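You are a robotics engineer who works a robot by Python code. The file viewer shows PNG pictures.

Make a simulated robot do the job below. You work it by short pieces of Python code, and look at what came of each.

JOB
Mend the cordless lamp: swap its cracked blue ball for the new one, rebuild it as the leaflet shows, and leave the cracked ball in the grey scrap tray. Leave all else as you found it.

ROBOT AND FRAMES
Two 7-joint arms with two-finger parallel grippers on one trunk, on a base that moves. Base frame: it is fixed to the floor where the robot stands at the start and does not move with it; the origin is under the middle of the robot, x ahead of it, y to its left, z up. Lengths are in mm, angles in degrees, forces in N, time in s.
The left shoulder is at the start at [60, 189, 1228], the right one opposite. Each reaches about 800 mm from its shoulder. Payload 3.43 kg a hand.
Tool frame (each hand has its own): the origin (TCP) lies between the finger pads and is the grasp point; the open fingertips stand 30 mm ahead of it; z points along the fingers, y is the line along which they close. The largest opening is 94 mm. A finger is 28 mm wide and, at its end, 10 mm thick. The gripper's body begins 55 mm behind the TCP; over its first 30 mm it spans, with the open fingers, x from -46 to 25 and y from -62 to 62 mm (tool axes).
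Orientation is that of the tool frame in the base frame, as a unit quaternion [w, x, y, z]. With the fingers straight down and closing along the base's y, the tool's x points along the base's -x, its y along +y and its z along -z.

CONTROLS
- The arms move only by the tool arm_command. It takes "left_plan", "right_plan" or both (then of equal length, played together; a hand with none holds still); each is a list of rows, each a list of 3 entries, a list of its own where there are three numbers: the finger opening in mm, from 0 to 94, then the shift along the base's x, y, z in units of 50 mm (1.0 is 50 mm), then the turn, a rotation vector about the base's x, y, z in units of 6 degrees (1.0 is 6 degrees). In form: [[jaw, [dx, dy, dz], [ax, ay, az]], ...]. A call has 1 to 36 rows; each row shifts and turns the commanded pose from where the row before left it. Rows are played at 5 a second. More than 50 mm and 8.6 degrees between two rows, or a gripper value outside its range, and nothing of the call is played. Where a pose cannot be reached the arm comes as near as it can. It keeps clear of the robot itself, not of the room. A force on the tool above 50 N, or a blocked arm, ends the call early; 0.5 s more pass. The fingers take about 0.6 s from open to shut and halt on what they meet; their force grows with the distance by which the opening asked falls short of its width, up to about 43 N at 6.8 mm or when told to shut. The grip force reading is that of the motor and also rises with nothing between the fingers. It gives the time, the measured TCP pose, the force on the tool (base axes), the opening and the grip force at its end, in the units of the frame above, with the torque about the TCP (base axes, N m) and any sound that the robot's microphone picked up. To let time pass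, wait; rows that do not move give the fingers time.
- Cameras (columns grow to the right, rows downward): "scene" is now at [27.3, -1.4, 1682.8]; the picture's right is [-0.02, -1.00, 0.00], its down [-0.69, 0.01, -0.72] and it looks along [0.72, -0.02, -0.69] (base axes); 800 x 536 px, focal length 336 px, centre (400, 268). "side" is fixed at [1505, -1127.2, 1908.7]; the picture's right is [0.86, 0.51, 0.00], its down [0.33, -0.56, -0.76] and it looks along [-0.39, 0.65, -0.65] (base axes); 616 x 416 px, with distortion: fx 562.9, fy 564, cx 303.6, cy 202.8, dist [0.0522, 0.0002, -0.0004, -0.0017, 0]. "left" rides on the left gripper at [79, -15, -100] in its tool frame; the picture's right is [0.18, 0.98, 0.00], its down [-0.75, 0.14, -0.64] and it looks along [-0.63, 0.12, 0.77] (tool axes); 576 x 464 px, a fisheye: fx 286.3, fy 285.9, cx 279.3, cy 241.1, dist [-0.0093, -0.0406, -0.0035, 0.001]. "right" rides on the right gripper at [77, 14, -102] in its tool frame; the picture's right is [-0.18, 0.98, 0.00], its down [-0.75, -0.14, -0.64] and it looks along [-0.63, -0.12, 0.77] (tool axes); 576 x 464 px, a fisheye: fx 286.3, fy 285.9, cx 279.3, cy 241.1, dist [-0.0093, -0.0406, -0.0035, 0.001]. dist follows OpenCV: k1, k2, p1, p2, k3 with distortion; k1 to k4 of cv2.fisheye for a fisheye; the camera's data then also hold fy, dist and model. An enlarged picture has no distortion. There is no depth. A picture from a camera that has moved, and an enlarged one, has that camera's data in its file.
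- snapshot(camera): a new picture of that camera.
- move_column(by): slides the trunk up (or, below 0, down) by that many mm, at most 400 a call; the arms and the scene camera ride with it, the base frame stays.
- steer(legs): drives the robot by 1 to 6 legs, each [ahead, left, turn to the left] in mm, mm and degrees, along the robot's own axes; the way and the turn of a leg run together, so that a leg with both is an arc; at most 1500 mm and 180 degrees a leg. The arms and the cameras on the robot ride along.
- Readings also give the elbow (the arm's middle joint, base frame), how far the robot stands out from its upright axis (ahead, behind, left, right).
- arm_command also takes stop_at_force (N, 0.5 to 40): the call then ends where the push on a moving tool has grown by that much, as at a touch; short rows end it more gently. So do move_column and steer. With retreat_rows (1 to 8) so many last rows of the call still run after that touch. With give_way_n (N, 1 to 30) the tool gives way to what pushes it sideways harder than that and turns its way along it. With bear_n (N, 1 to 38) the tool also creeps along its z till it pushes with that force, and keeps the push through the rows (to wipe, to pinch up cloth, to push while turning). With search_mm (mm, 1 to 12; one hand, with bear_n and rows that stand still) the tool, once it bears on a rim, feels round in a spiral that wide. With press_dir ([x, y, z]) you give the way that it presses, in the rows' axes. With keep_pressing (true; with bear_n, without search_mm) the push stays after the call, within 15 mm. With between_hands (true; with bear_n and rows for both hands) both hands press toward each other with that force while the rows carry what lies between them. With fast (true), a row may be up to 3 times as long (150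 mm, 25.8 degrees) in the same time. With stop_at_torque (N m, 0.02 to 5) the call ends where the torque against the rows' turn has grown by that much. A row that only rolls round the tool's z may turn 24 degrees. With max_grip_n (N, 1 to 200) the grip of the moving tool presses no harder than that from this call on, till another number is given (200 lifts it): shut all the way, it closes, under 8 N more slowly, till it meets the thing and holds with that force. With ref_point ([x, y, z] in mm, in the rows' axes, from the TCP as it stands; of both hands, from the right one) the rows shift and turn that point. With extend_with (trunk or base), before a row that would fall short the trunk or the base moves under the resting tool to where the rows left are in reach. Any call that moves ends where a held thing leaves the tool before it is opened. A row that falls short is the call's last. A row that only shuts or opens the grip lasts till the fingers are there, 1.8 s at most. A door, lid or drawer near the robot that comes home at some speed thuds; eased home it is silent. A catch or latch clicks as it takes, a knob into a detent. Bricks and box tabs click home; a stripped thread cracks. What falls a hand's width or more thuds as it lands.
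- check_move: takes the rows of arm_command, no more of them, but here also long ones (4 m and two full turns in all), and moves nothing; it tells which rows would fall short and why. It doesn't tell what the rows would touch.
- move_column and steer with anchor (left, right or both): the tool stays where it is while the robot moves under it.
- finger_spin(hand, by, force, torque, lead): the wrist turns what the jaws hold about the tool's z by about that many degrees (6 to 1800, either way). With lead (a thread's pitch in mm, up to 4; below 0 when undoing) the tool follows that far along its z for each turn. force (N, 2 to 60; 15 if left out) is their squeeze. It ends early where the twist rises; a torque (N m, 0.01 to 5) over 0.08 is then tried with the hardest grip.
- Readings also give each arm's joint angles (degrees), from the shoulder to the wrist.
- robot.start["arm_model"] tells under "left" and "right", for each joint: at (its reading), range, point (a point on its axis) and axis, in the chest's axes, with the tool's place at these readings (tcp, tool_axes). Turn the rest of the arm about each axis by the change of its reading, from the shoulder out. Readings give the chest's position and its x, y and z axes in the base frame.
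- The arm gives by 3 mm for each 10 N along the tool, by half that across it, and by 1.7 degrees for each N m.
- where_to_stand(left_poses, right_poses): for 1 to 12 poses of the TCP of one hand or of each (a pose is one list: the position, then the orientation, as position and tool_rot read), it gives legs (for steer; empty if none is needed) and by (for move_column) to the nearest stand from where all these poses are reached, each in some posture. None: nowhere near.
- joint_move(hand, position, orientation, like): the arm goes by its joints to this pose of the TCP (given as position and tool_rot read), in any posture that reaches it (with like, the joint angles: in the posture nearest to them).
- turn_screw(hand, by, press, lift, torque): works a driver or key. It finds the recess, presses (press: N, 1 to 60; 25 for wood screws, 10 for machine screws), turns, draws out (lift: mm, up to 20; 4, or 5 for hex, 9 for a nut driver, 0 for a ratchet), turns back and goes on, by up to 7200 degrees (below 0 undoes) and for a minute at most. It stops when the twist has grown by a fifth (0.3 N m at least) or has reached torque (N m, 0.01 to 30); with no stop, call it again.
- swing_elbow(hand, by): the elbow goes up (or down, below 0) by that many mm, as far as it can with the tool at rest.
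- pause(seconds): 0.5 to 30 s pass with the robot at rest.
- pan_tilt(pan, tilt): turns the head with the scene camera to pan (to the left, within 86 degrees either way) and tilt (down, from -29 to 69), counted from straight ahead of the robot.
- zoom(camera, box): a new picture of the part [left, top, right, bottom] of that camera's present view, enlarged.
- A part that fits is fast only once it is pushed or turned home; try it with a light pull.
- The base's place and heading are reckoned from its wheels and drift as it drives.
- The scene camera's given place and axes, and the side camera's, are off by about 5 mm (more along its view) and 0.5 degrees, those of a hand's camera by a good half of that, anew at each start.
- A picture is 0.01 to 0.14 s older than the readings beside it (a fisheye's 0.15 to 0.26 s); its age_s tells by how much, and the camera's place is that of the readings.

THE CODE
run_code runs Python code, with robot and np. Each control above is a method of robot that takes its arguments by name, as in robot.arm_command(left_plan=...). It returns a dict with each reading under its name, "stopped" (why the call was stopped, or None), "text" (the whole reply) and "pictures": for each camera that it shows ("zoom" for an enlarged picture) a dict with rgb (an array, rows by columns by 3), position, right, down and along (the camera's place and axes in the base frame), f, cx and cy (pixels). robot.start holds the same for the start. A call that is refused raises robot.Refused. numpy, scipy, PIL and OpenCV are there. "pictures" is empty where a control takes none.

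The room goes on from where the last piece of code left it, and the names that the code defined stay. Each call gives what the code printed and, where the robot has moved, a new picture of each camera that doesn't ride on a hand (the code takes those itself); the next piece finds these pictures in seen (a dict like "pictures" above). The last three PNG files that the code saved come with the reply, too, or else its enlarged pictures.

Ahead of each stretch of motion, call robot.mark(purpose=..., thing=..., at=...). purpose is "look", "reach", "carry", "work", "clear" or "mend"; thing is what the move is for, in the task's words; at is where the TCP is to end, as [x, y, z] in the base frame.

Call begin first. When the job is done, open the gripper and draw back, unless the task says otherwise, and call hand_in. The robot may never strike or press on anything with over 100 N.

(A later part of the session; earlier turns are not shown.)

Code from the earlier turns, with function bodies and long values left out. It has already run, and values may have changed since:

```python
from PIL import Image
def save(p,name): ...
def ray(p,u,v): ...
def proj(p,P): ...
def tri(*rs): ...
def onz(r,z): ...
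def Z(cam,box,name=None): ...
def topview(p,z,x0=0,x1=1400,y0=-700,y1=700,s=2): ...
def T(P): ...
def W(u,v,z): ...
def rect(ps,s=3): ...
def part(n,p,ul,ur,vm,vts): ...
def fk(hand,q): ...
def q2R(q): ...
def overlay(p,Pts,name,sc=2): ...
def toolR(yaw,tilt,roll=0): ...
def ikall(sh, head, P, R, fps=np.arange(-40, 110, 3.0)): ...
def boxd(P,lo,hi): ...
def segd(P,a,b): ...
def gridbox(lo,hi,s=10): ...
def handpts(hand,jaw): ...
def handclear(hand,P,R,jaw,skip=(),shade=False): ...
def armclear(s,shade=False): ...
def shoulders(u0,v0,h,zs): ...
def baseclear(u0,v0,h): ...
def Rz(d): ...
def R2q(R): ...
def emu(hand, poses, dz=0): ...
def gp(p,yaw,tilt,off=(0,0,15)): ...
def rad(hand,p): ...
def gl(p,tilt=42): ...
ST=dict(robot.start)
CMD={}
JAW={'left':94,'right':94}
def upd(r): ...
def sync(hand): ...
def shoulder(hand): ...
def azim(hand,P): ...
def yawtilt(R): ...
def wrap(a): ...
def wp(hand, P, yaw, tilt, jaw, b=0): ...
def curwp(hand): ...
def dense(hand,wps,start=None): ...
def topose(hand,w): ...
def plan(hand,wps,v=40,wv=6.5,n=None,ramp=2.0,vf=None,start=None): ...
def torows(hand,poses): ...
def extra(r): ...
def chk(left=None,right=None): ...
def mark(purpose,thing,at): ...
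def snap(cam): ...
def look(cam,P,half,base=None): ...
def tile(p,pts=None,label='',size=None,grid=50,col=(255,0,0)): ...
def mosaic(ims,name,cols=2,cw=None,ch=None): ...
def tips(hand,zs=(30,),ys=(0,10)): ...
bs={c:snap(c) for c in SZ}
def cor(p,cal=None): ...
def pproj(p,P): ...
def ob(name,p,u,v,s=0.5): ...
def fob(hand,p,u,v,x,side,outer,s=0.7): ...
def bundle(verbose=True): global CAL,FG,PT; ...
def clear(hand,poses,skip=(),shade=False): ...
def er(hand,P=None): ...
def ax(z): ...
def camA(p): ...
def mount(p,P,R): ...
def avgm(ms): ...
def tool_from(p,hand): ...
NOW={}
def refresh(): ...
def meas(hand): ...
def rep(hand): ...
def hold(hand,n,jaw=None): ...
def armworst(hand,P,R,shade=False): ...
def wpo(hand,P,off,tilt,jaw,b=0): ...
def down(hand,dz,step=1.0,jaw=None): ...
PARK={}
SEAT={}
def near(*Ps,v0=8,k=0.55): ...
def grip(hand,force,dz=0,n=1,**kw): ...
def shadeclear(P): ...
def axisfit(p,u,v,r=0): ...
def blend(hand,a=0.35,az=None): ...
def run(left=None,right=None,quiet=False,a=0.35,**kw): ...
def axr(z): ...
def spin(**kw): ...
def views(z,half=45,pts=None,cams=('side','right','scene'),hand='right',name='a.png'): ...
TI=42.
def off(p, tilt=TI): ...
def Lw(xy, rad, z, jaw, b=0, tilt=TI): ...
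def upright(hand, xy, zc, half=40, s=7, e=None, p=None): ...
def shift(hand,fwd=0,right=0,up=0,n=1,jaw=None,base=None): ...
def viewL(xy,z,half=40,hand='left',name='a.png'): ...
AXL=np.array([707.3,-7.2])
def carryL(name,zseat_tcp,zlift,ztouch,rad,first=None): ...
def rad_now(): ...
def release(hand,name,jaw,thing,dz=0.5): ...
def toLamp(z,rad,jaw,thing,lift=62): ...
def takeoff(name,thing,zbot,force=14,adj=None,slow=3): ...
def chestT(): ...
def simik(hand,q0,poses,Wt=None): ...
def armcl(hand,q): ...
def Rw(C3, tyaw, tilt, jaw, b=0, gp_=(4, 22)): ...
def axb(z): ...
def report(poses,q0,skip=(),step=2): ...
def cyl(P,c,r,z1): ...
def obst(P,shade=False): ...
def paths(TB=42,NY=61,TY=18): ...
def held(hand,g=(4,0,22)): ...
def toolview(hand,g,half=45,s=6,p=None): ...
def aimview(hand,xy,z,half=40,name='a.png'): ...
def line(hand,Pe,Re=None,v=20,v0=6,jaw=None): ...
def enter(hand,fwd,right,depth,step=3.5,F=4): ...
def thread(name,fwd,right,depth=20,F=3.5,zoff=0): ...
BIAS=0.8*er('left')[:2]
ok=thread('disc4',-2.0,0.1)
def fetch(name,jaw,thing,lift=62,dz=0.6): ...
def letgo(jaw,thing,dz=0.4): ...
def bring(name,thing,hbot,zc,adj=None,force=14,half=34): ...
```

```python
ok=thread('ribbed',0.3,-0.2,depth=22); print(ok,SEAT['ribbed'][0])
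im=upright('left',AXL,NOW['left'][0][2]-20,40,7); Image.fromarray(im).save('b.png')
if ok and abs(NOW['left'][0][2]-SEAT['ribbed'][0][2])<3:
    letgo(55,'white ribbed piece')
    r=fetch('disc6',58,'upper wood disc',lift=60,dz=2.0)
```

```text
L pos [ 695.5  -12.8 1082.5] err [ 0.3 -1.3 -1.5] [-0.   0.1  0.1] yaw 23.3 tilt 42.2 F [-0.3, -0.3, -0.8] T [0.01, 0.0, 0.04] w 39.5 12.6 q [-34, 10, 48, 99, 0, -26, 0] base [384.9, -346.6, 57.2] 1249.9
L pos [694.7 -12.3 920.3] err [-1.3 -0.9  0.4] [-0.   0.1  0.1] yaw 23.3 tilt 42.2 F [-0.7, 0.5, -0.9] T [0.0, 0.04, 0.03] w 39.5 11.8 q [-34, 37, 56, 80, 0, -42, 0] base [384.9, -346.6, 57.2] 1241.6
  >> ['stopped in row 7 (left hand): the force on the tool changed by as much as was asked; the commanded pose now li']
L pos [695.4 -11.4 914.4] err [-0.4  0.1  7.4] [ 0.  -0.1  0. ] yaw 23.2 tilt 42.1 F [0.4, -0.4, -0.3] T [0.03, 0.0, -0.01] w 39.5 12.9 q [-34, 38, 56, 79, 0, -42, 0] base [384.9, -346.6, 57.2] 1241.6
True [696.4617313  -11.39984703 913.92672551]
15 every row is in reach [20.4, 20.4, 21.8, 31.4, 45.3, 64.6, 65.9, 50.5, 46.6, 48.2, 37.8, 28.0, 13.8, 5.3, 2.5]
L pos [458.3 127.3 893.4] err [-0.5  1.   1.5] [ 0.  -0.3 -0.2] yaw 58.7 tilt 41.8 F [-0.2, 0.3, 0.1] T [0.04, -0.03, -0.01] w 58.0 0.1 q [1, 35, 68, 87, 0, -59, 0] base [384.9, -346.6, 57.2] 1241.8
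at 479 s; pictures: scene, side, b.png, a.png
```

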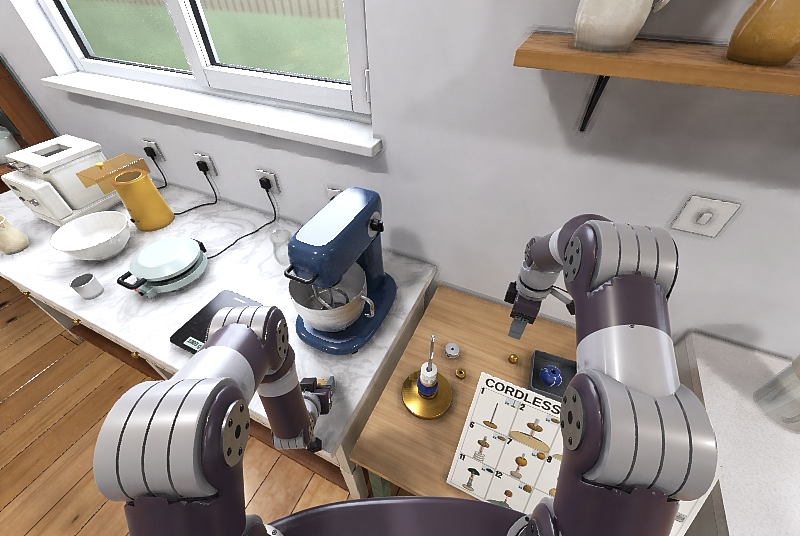

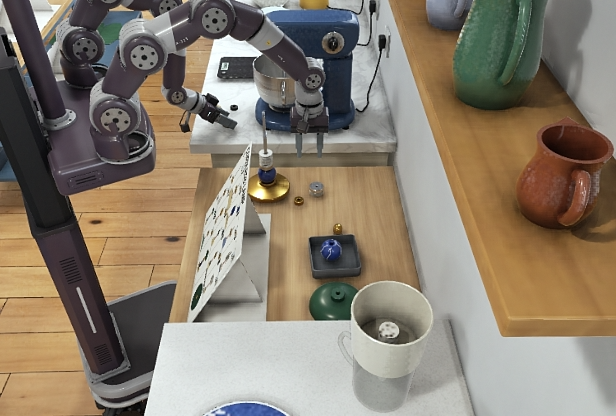

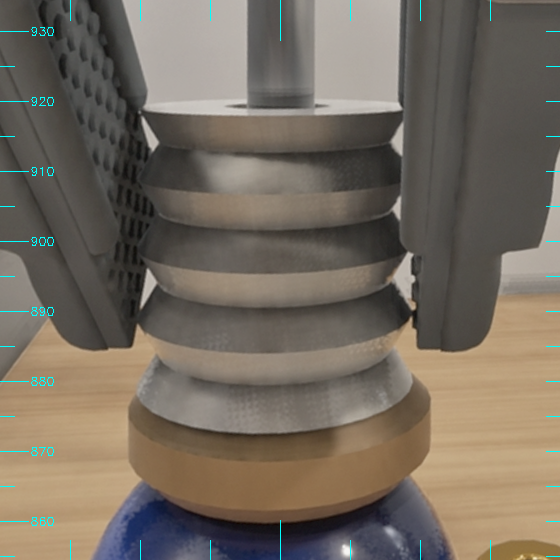

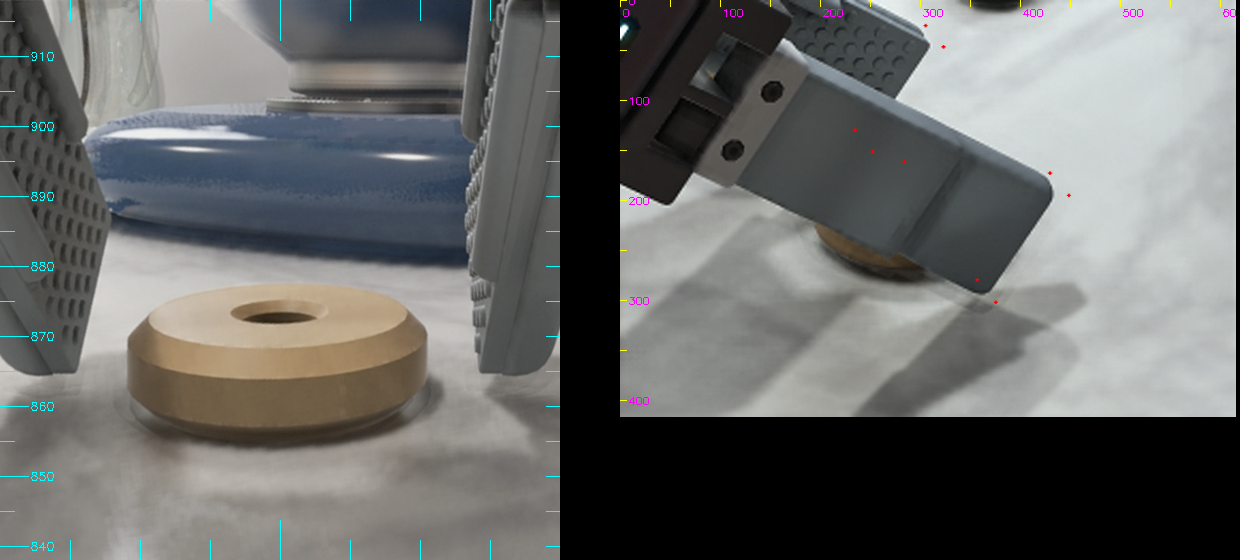

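```python
r=bring('disc6','upper wood disc',31.5,6,adj=dict(right=-0.2,up=-2.3),force=16,half=32)
```

```text
L pos [458.6 127.5 891.7] err [0.1 0.7 1.6] [ 0.1 -0.1 -0.1] yaw 58.7 tilt 41.8 F [-0.5, 0.3, -0.4] T [-0.02, 0.01, -0.03] w 44.1 13.2 q [1, 36, 68, 87, 0, -59, 0] base [384.9, -346.6, 57.2] 1241.8
17 every row is in reach (39.5, 'mixer')
L pos [ 695.5  -12.8 1102.6] err [-0.9 -1.5  0.1] [ 0.4 -0.   0. ] yaw 23.2 tilt 41.8 F [0.1, -0.7, 0.2] T [-0.03, 0.06, -0.01] w 44.3 13.2 q [-35, 8, 43, 103, 1, -23, -1] base [384.9, -346.6, 57.2] 1241.1
side px/mm 4.999999585957719
hand px/mm 8.75
at 486 s; pictures: scene, side, a.png
```

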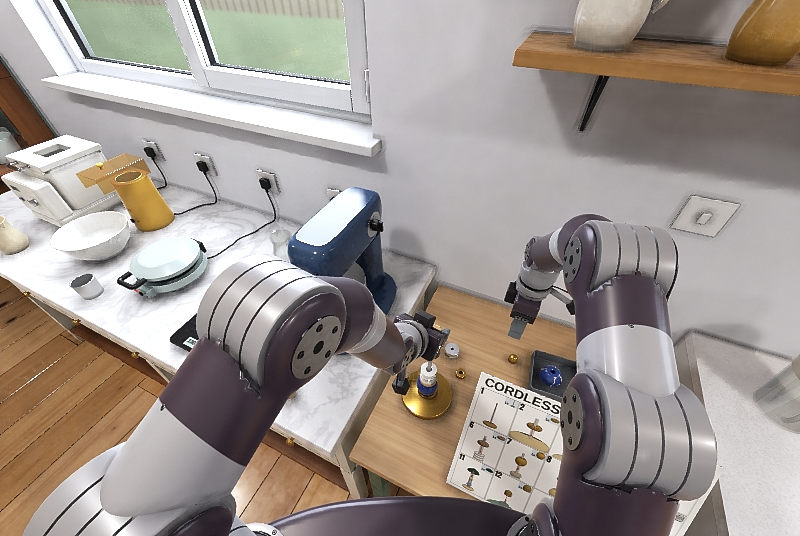

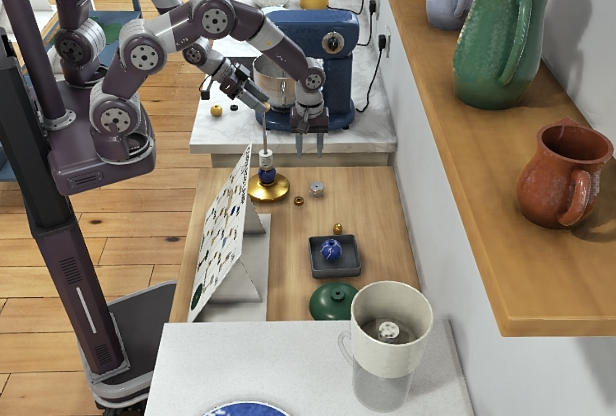

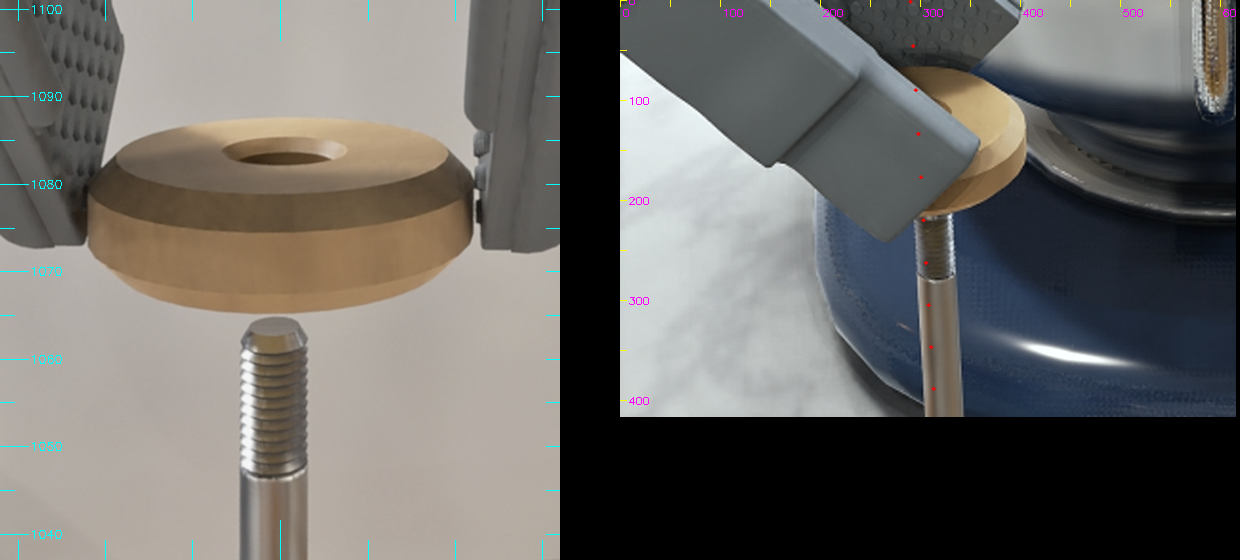

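```python
ok=thread('disc6',2.0,-0.9,depth=22); print(ok,SEAT['disc6'][0])
im=upright('left',AXL,NOW['left'][0][2]-25,40,7); Image.fromarray(im).save('b.png')
if ok and abs(NOW['left'][0][2]-SEAT['disc6'][0][2])<3:
    letgo(58,'upper wood disc')
    r=fetch('amber',58,'amber ball',lift=66,dz=0.3)
```

```text
L pos [ 697.4  -10.1 1079.2] err [-0.2  0.  -1.4] [-0.1  0.  -0. ] yaw 23.2 tilt 42.0 F [0.6, -0.8, -0.3] T [0.01, 0.01, -0.01] w 44.3 12.4 q [-34, 12, 45, 101, 0, -26, 0] base [384.9, -346.6, 57.2] 1241.1
L pos [697.7 -11.  955.1] err [-0.6 -1.1 -1.5] [-0.  -0.4 -0.1] yaw 23.1 tilt 41.6 F [2.1, 0.3, 0.8] T [0.08, -0.07, 0.03] w 42.0 13.3 q [-34, 31, 52, 88, 0, -40, 0] base [385.0, -346.6, 57.2] 1234.1
  >> ['stopped in row 6 (left hand): the force on the tool changed by as much as was asked; the commanded pose now li']
L pos [698.2 -10.6 950.7] err [ 0.  -0.5  7.3] [ 0.3 -0.3 -0.4] yaw 22.8 tilt 41.5 F [0.2, 1.0, 0.3] T [-0.02, -0.09, 0.0] w 42.0 12.8 q [-34, 32, 52, 87, 0, -40, 0] base [384.9, -346.7, 57.2] 1234.1
True [697.8833861  -10.62703065 950.57494134]
17 every row is in reach [20.9, 22.1, 22.9, 30.4, 44.3, 65.4, 78.0, 56.1, 58.0, 63.0, 60.2, 71.8, 55.8, 34.6, 20.3, 11.8, 9.0]
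L pos [388.4 150.6 898.5] err [-0.1  0.4  0. ] [-0.3 -0.1  0.2] yaw 70.3 tilt 42.3 F [-0.5, 0.3, -0.6] T [0.0, -0.01, 0.05] w 58.8 0.2 q [12, 33, 66, 93, 0, -60, 0] base [384.9, -346.6, 57.2] 1235.0
at 497 s; pictures: scene, side, b.png, a.png
```

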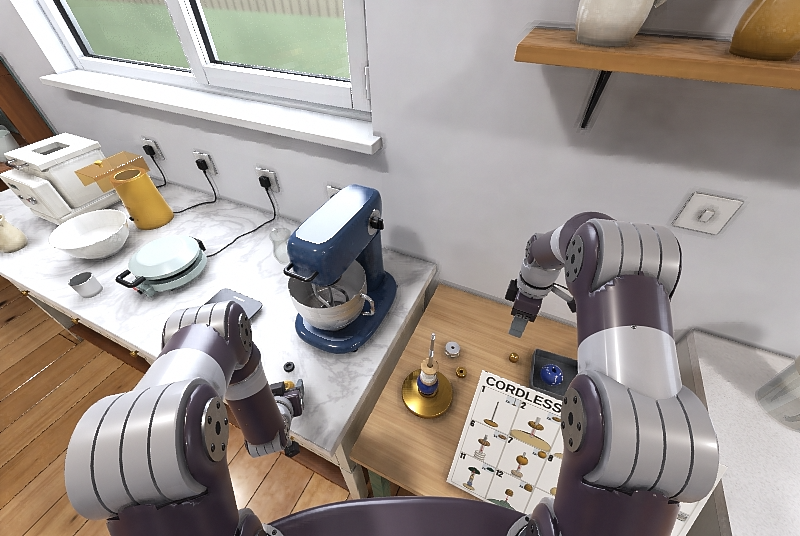

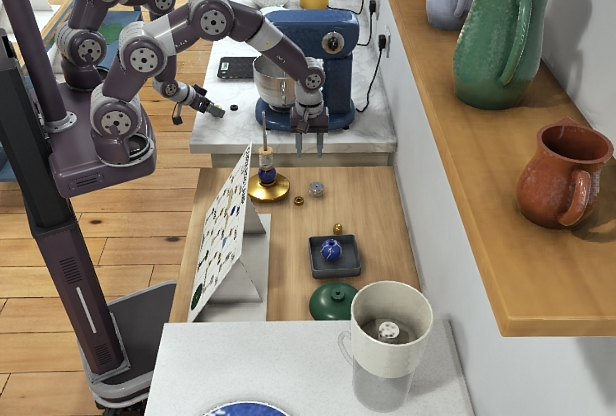

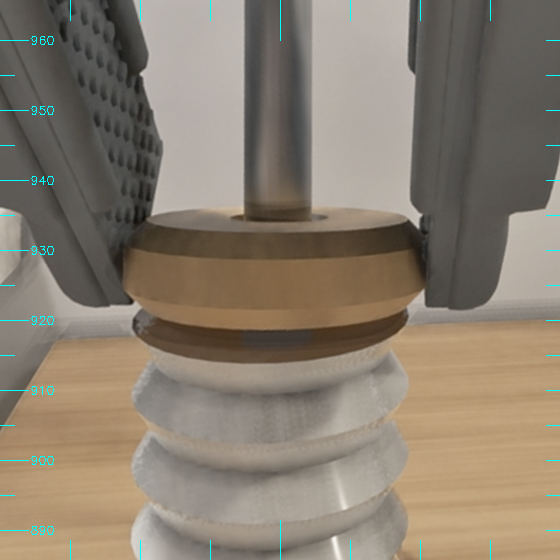

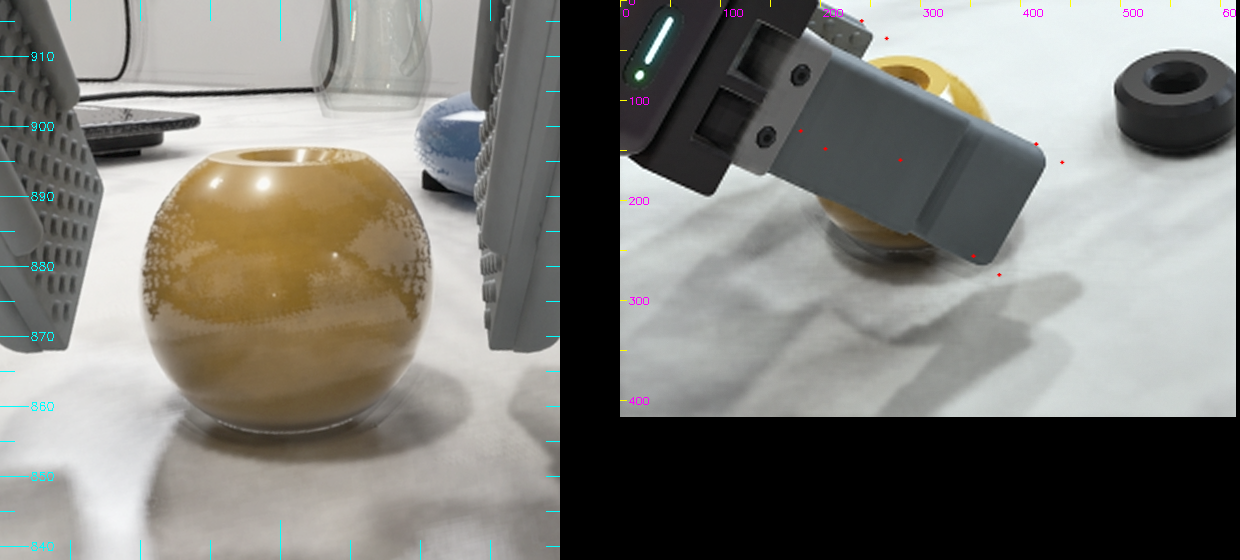

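```python
a_=look('side',[*AXL,905],55,bs['side']); b_=look('scene',[*AXL,930],70,bs['scene']); c_=look('side',[*AXL,1030],55,bs['side'])
mosaic([tile(cor(x),[[*AXL,z] for z in range(860,1080,20)]) for x in(a_,b_,c_)],'a.png')
```

```text
at 497 s; pictures: a.png
```

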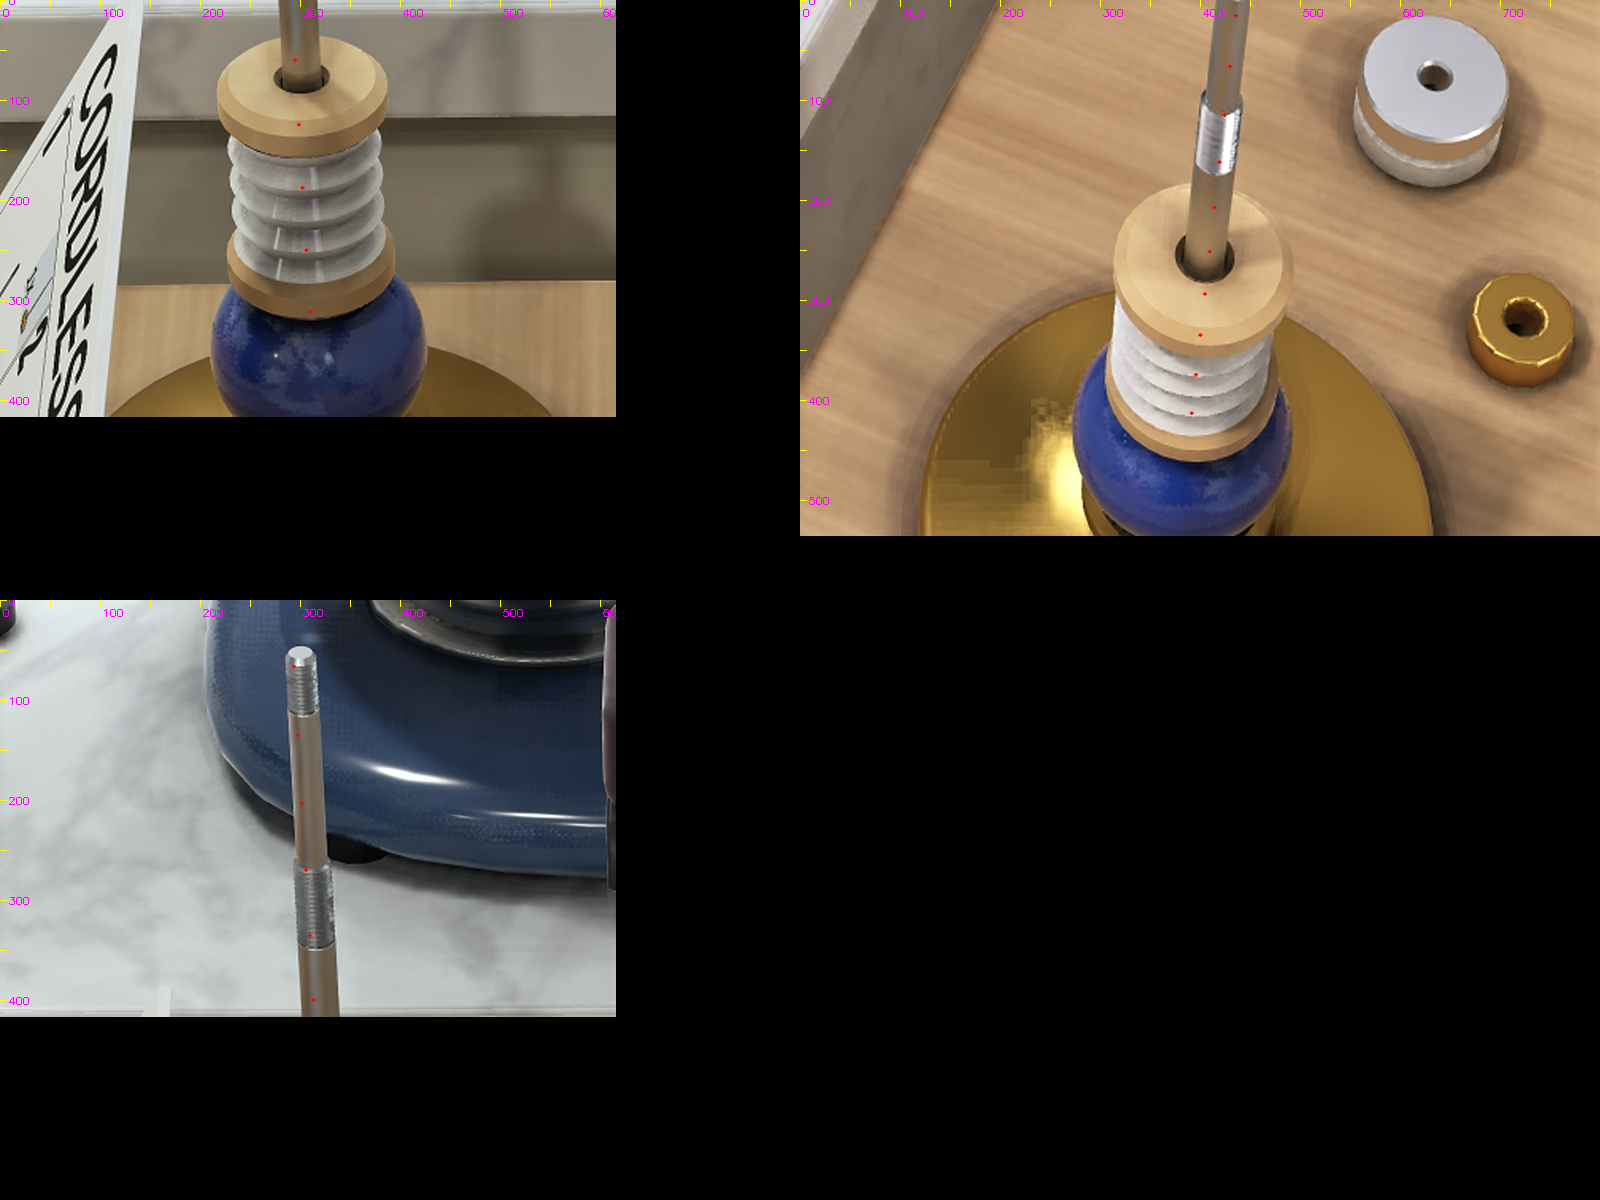

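```python
DXY=0.8*er('left')[:2]
r=bring('amber','amber ball',39,19,adj=dict(right=1.0),force=15,half=42)
```

```text
L pos [391.1 148.  898.9] err [ 1.7 -2.   0.5] [ 0.  -0.2  0. ] yaw 70.2 tilt 42.0 F [0.1, 1.0, 3.2] T [-0.01, -0.01, -0.05] w 42.3 12.4 q [12, 33, 66, 93, 0, -60, 0] base [384.9, -346.6, 57.2] 1235.1
19 every row is in reach (54.3, 'mixer')
L pos [ 691.   -11.6 1110.2] err [-1.8  1.2  0.2] [-0.2 -0.1  0.1] yaw 23.3 tilt 42.0 F [-0.4, 1.2, -0.7] T [-0.02, -0.01, 0.02] w 42.3 12.8 q [-34, 9, 40, 106, 0, -23, 0] base [384.9, -346.6, 57.2] 1240.7
side px/mm 3.7755282168882074
hand px/mm 6.666666666666667
at 504 s; pictures: scene, side, a.png
```

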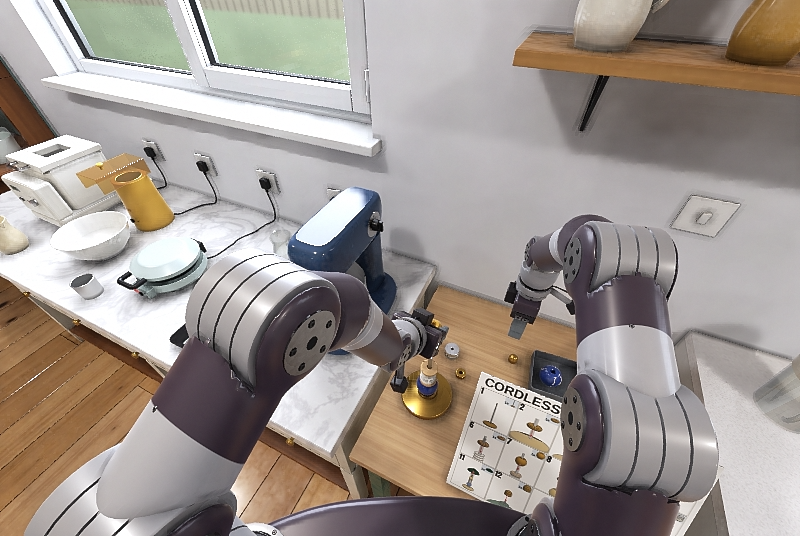

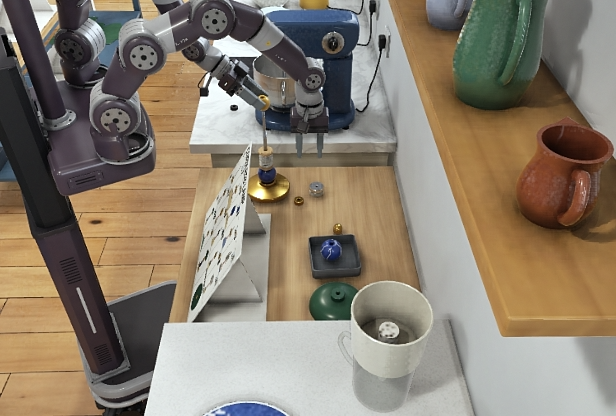

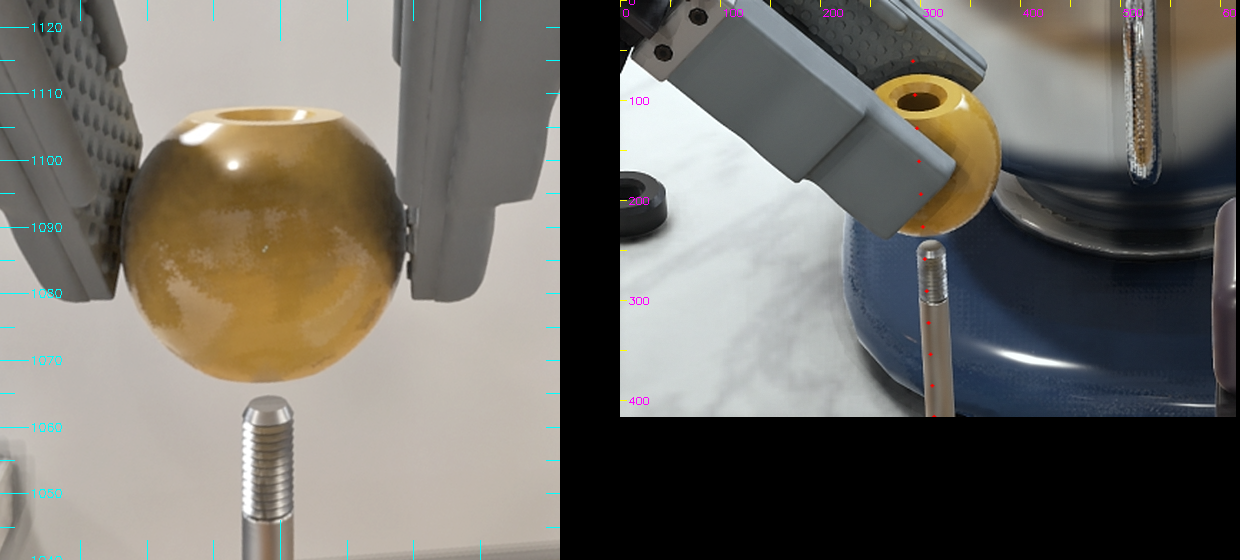

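```python
def thread(name,fwd,right,depth=20,F=3.5,zoff=0,v=12):
    r=enter('left',fwd,right,depth,step=3,F=F)
    if r['stopped']: return False
    Ps=SEAT[name][0]; Pc=CMD['left'][0]; Pe=np.array([*(Pc[:2]+BIAS),Ps[2]+6+zoff])
    r=run(left=line('left',Pe,v=v),a=0.15)
    if r['stopped']: return False
    r=run(left=down('left',13,1.2),stop_at_force=3,a=0.15); return bool(r['stopped'])
BIAS=np.zeros(2)
ok=thread('amber',0.8,0.6,depth=22); print(ok,SEAT['amber'][0])
im=upright('left',AXL,NOW['left'][0][2]-25,40,7); Image.fromarray(im).save('b.png')
if ok and abs(NOW['left'][0][2]-SEAT['amber'][0][2])<3:
    letgo(58,'amber ball')
    r=fetch('ring',42,'black ring',lift=62,dz=0.8)
```

```text
L pos [ 693.   -13.1 1087.8] err [-0.2 -0.5 -0.3] [-0.  0.  0.] yaw 23.3 tilt 42.0 F [-0.7, -0.5, -0.5] T [-0.06, -0.03, 0.0] w 42.3 12.9 q [-34, 12, 41, 105, 0, -26, 0] base [384.9, -346.6, 57.2] 1240.7
L pos [692.4 -11.8 975.6] err [-0.8  1.  -0.3] [-0.1 -0.1  0.1] yaw 23.3 tilt 42.0 F [1.0, 0.3, -0.6] T [-0.01, -0.02, 0.02] w 42.3 12.4 q [-34, 28, 49, 94, 0, -39, 0] base [384.9, -346.6, 57.2] 1234.6
  >> ['stopped in row 7 (left hand): the force on the tool changed by as much as was asked; the commanded pose now li']
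L pos [694.  -12.1 969.7] err [1.  0.5 6.9] [ 0.  -0.1  0. ] yaw 23.3 tilt 41.9 F [0.3, 0.1, 0.2] T [-0.01, 0.01, 0.03] w 42.3 12.8 q [-34, 29, 49, 93, 0, -40, 0] base [384.9, -346.6, 57.2] 1234.6
True [693.57840977 -12.54430413 969.87369892]
18 every row is in reach [21.8, 21.9, 23.7, 33.3, 46.4, 66.8, 83.3, 50.5, 31.5, 30.5, 17.6, 20.9, 24.2, 23.9, 21.4, 14.2, 6.0, 3.3]
L pos [418.7 217.7 893.6] err [1.4 1.1 0.8] [-0.1  0.2 -0.2] yaw 69.4 tilt 42.1 F [0.8, 1.4, -0.3] T [0.01, -0.02, -0.01] w 41.7 0.0 q [12, 41, 55, 85, 0, -49, 0] base [384.9, -346.6, 57.2] 1234.8
at 516 s; pictures: scene, side, b.png, a.png
```

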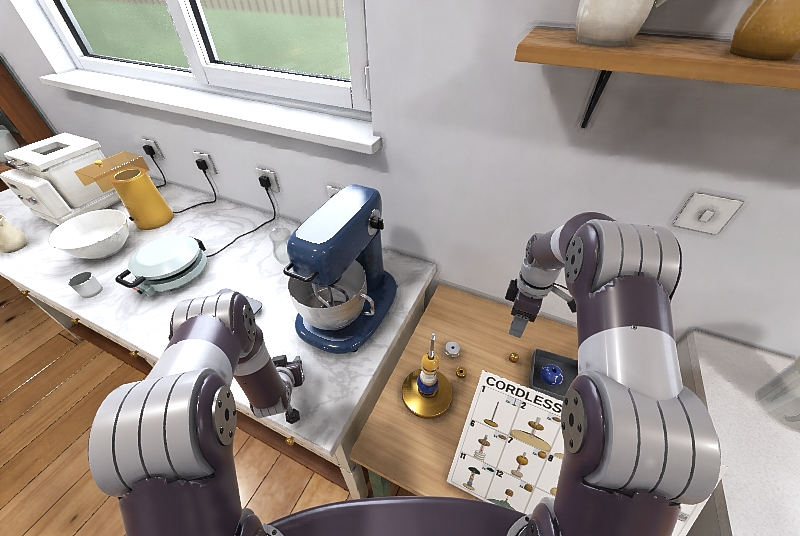

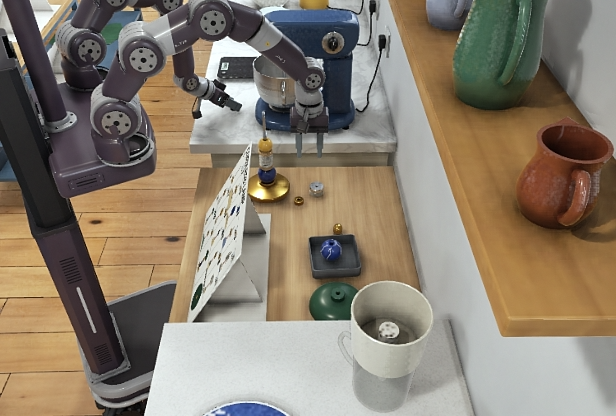

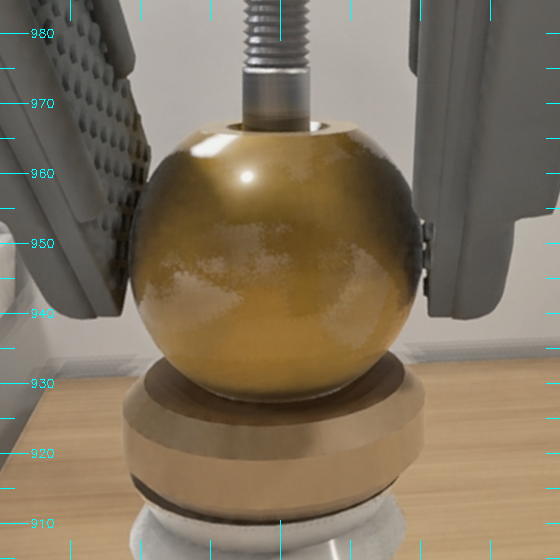

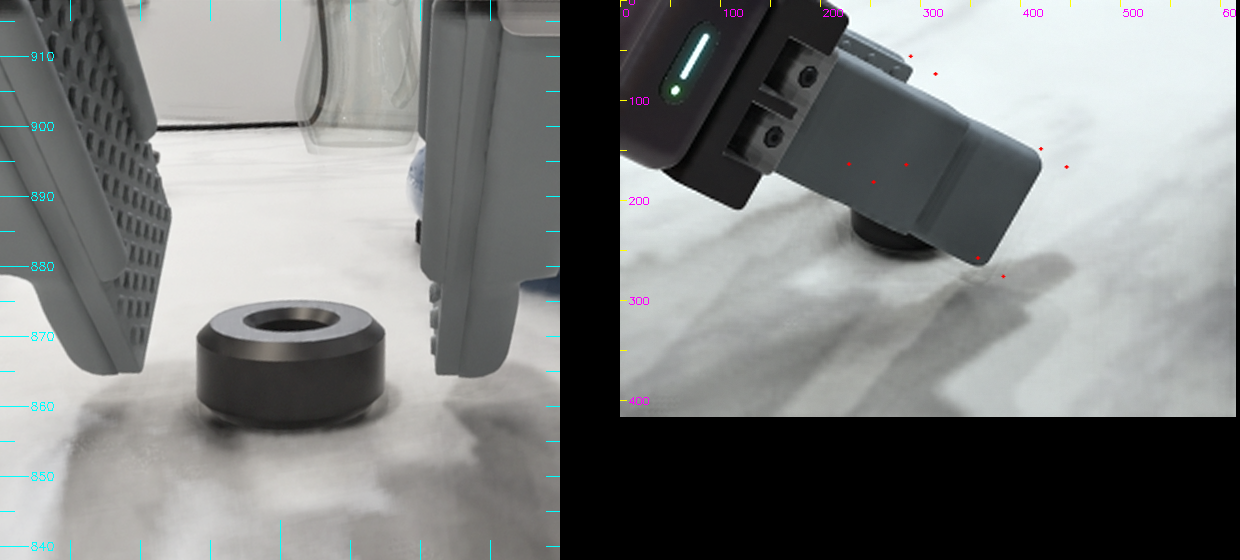

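```python
DXY=1.6*er('left')[:2]
r=bring('ring','black ring',31.5,6,adj=dict(right=0.2,up=-2.2),force=15,half=30)
```

```text
L pos [418.2 216.4 890.9] err [ 0.2 -0.5  0.1] [ 0.   0.1 -0.1] yaw 69.4 tilt 42.0 F [-0.1, 0.4, 0.2] T [-0.04, 0.03, 0.01] w 27.3 12.2 q [12, 42, 55, 85, 0, -49, 0] base [384.9, -346.6, 57.2] 1234.8
Traceback (most recent call last):
  File "code74", line 3, in <module>
    r=bring('ring','black ring',31.5,6,adj=dict(right=0.2,up=-2.2),force=15,half=30)
  File "code67", line 5, in bring
    if abs(ST['left_grip_width']-SEAT[name][3])>2.5: print('odd width',SEAT[name][3]); return None
                                 ~~~~~~~~~~^^^
IndexError: tuple index out of range
at 518 s; pictures: scene, side
```

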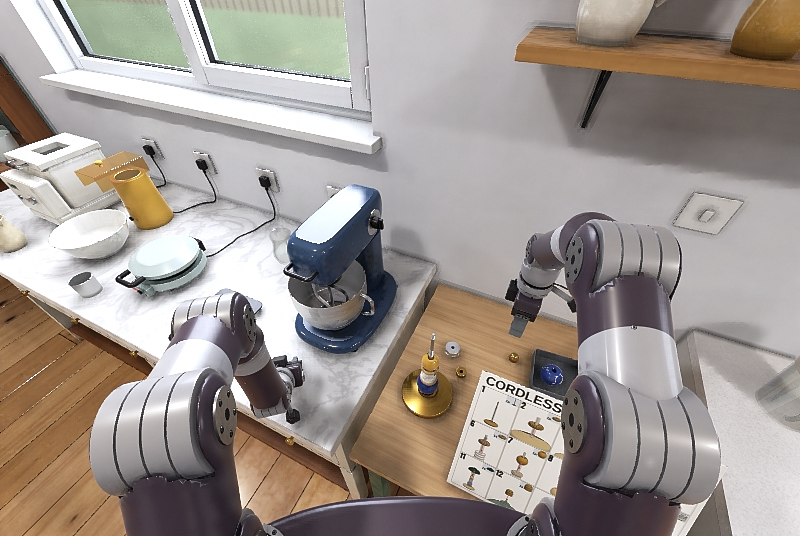

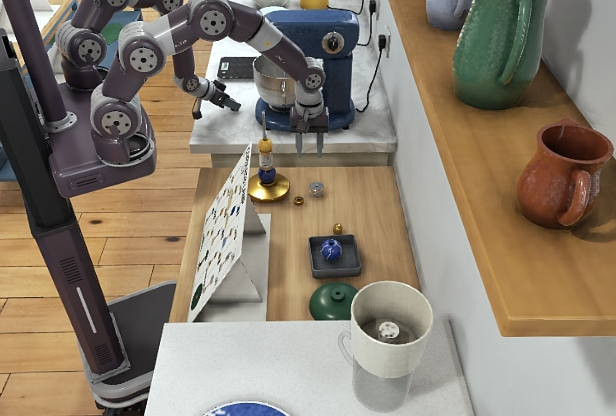

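```python
name='ring'; half=30; print(SEAT['ring'])
SEAT['ring']=(np.array([696.9,-11.3,1000.6]),SEAT['ring'][1],None,28.2)
P=CMD['left'][0].copy(); xy=SEAT['ring'][0][:2]
e=wp('left',[xy[0],xy[1],1102],None,TI,0); top=e.copy(); top[2]+=20; top[6]=18
pl=plan('left',[wp('left',P+[0,0,80]-er('left',P)*20,None,TI,0,55),wp('left',W(120,-25,top[2]-8),None,TI,0,70),top,e],v=38,vf=near(P,e[:3],k=0.4))
t=chk(pl); print(len(pl),t,min(clear('left',pl,skip=('rod','counter'))))
if 'every row' in t:
    mark('carry','black ring',SEAT['ring'][0]); r=run(left=pl)
    z=1077; sd=look('side',[*AXL,z-3],half*1.35,bs['side']); c=cor(sd); print('side px/mm',c['f']/pproj(c,[*AXL,z])[1])
    mosaic([upright('left',AXL,z-8,half,s=280/half),tile(c,[[*AXL,zz] for zz in range(1010,1130,10)])],'a.png',cw=620,ch=560); print('hand px/mm',280/half)
```

```text
(array([ 696.29274915,  -10.22723228, 1002.39023042]), 11.302565867550662)
19 every row is in reach (27.5, 'mixer')
L pos [ 696.2  -12.3 1102.2] err [-0.7 -1.   0.2] [ 0.2 -0.2  0. ] yaw 23.2 tilt 41.7 F [-0.9, 0.3, -0.4] T [-0.04, 0.03, 0.01] w 27.3 12.4 q [-35, 10, 39, 106, 1, -23, -1] base [384.9, -346.6, 57.2] 1234.8
side px/mm 5.383497668562262
hand px/mm 9.333333333333334
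at 522 s; pictures: scene, side, a.png
```

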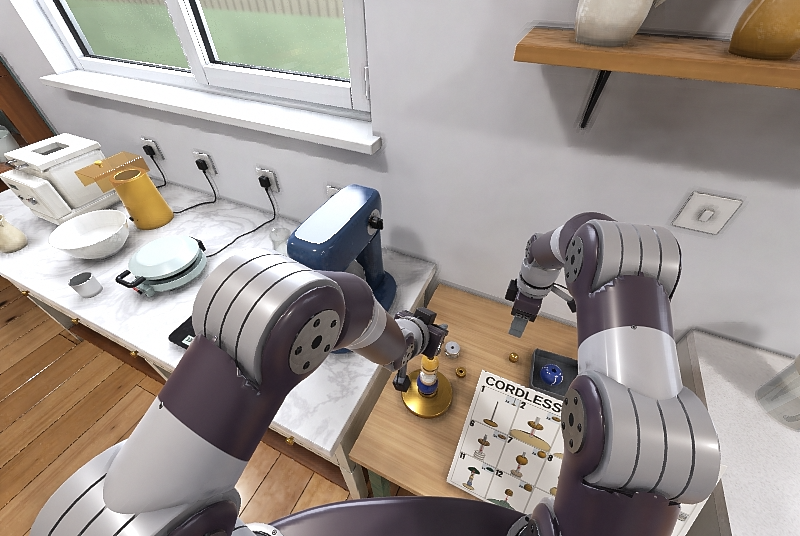

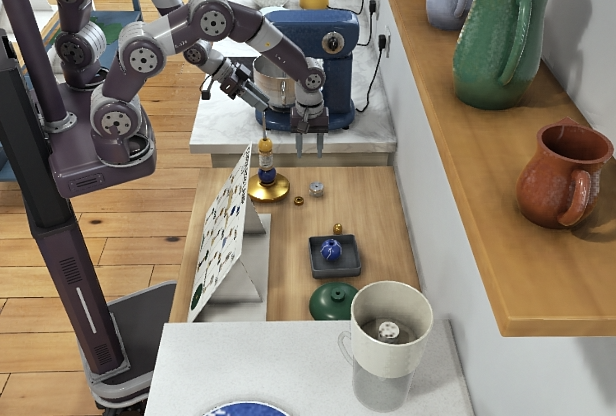

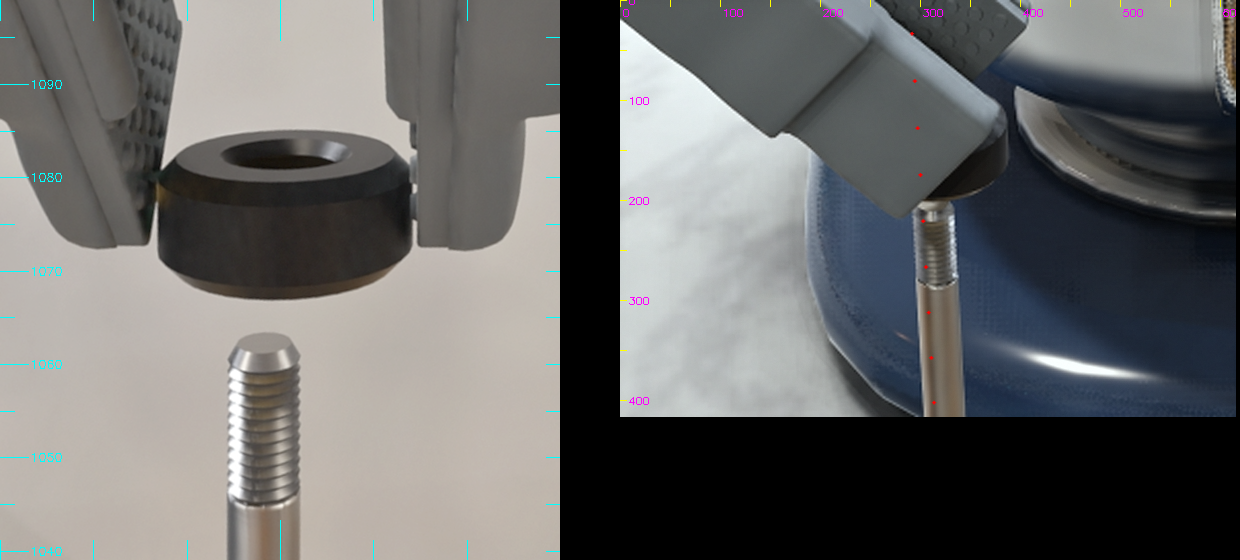

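```python
ok=thread('ring',-1.3,-2.2,depth=22,v=10); print(ok,SEAT['ring'][0])
viewL(AXL,NOW['left'][0][2]-25)
```

```text
L pos [ 695.9  -10.  1079.1] err [ 1.3  0.1 -1. ] [ 0.1 -0.1  0. ] yaw 23.2 tilt 41.7 F [1.1, -1.0, -0.7] T [-0.01, 0.0, 0.05] w 27.3 12.3 q [-34, 13, 41, 104, 0, -26, 0] base [384.9, -346.6, 57.2] 1234.8
L pos [ 695.6  -10.4 1006.3] err [ 0.8 -0.3 -0.3] [-0.1 -0.1  0.1] yaw 23.3 tilt 41.8 F [0.2, 0.4, 0.5] T [-0.01, 0.02, 0.01] w 27.3 12.0 q [-34, 23, 46, 99, 0, -36, 0] base [384.9, -346.6, 57.2] 1227.7
  >> ['stopped in row 5 (left hand): the force on the tool changed by as much as was asked; the commanded pose now li']
L pos [ 695.2  -10.2 1002.3] err [ 0.3 -0.   8.7] [ 0.1 -0.1  0. ] yaw 23.2 tilt 41.7 F [0.4, 0.4, -0.4] T [-0.05, -0.01, 0.0] w 27.3 12.6 q [-34, 23, 46, 98, 0, -36, 0] base [384.9, -346.6, 57.2] 1227.7
True [ 696.9  -11.3 1000.6]
at 528 s; pictures: scene, side, a.png
```

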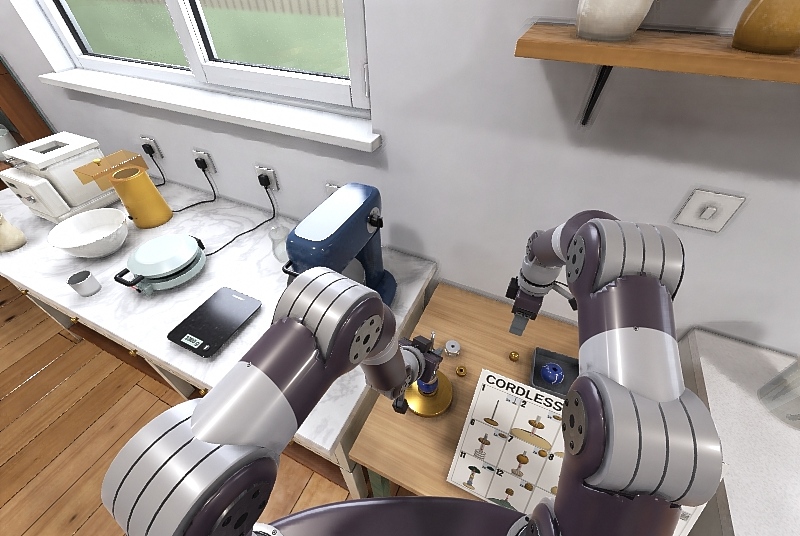

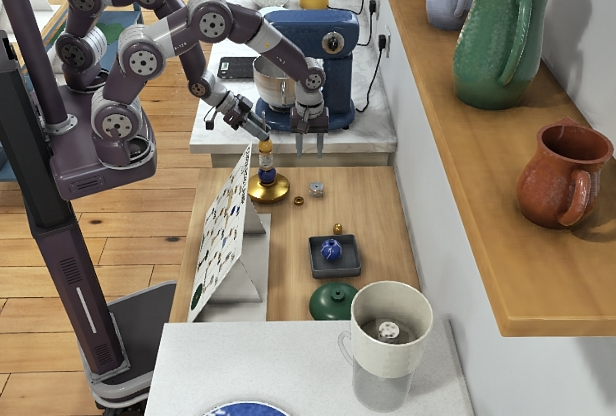

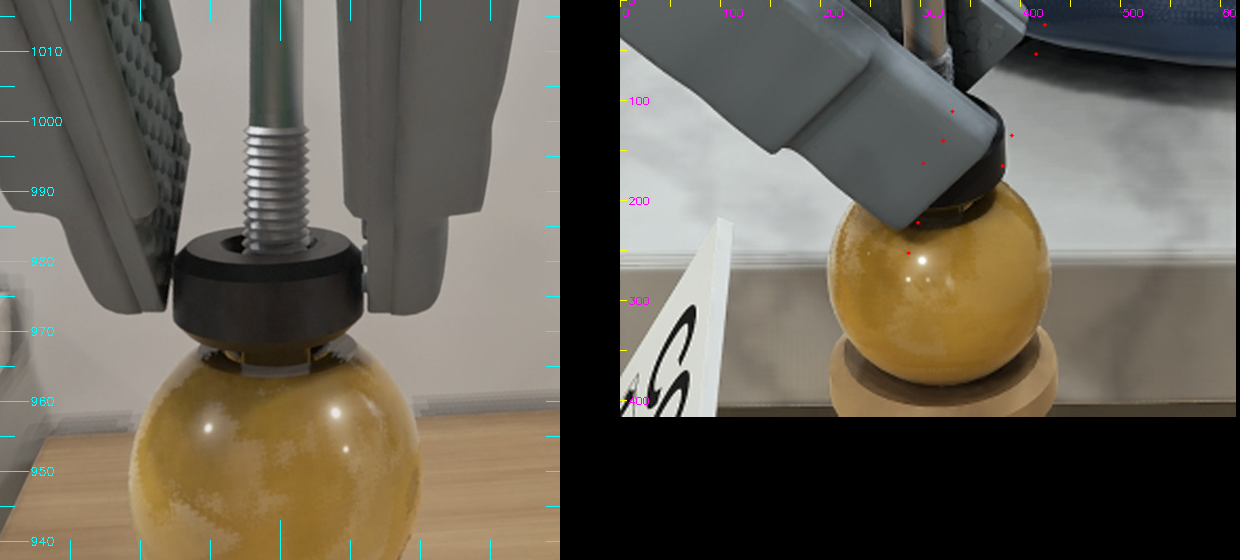

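```python
a_=shift('left',right=1.0); b_=shift('left',up=-7,n=6,base=a_[-1])
r=run(left=a_+b_,stop_at_force=6,a=0.15)
viewL(AXL,NOW['left'][0][2]-25)
```

```text
>> ['stopped in row 7 (left hand): the force on the tool changed by as much as was asked; the commanded pose now li']
L pos [695.2 -11.6 999.7] err [-0.2 -0.5  4.4] [ 0.3 -0.3  0. ] yaw 23.2 tilt 41.5 F [0.5, 0.5, 0.3] T [0.0, -0.01, -0.02] w 27.3 12.3 q [-34, 24, 46, 98, 0, -37, 0] base [384.9, -346.6, 57.2] 1227.6
at 530 s; pictures: scene, side, a.png
```

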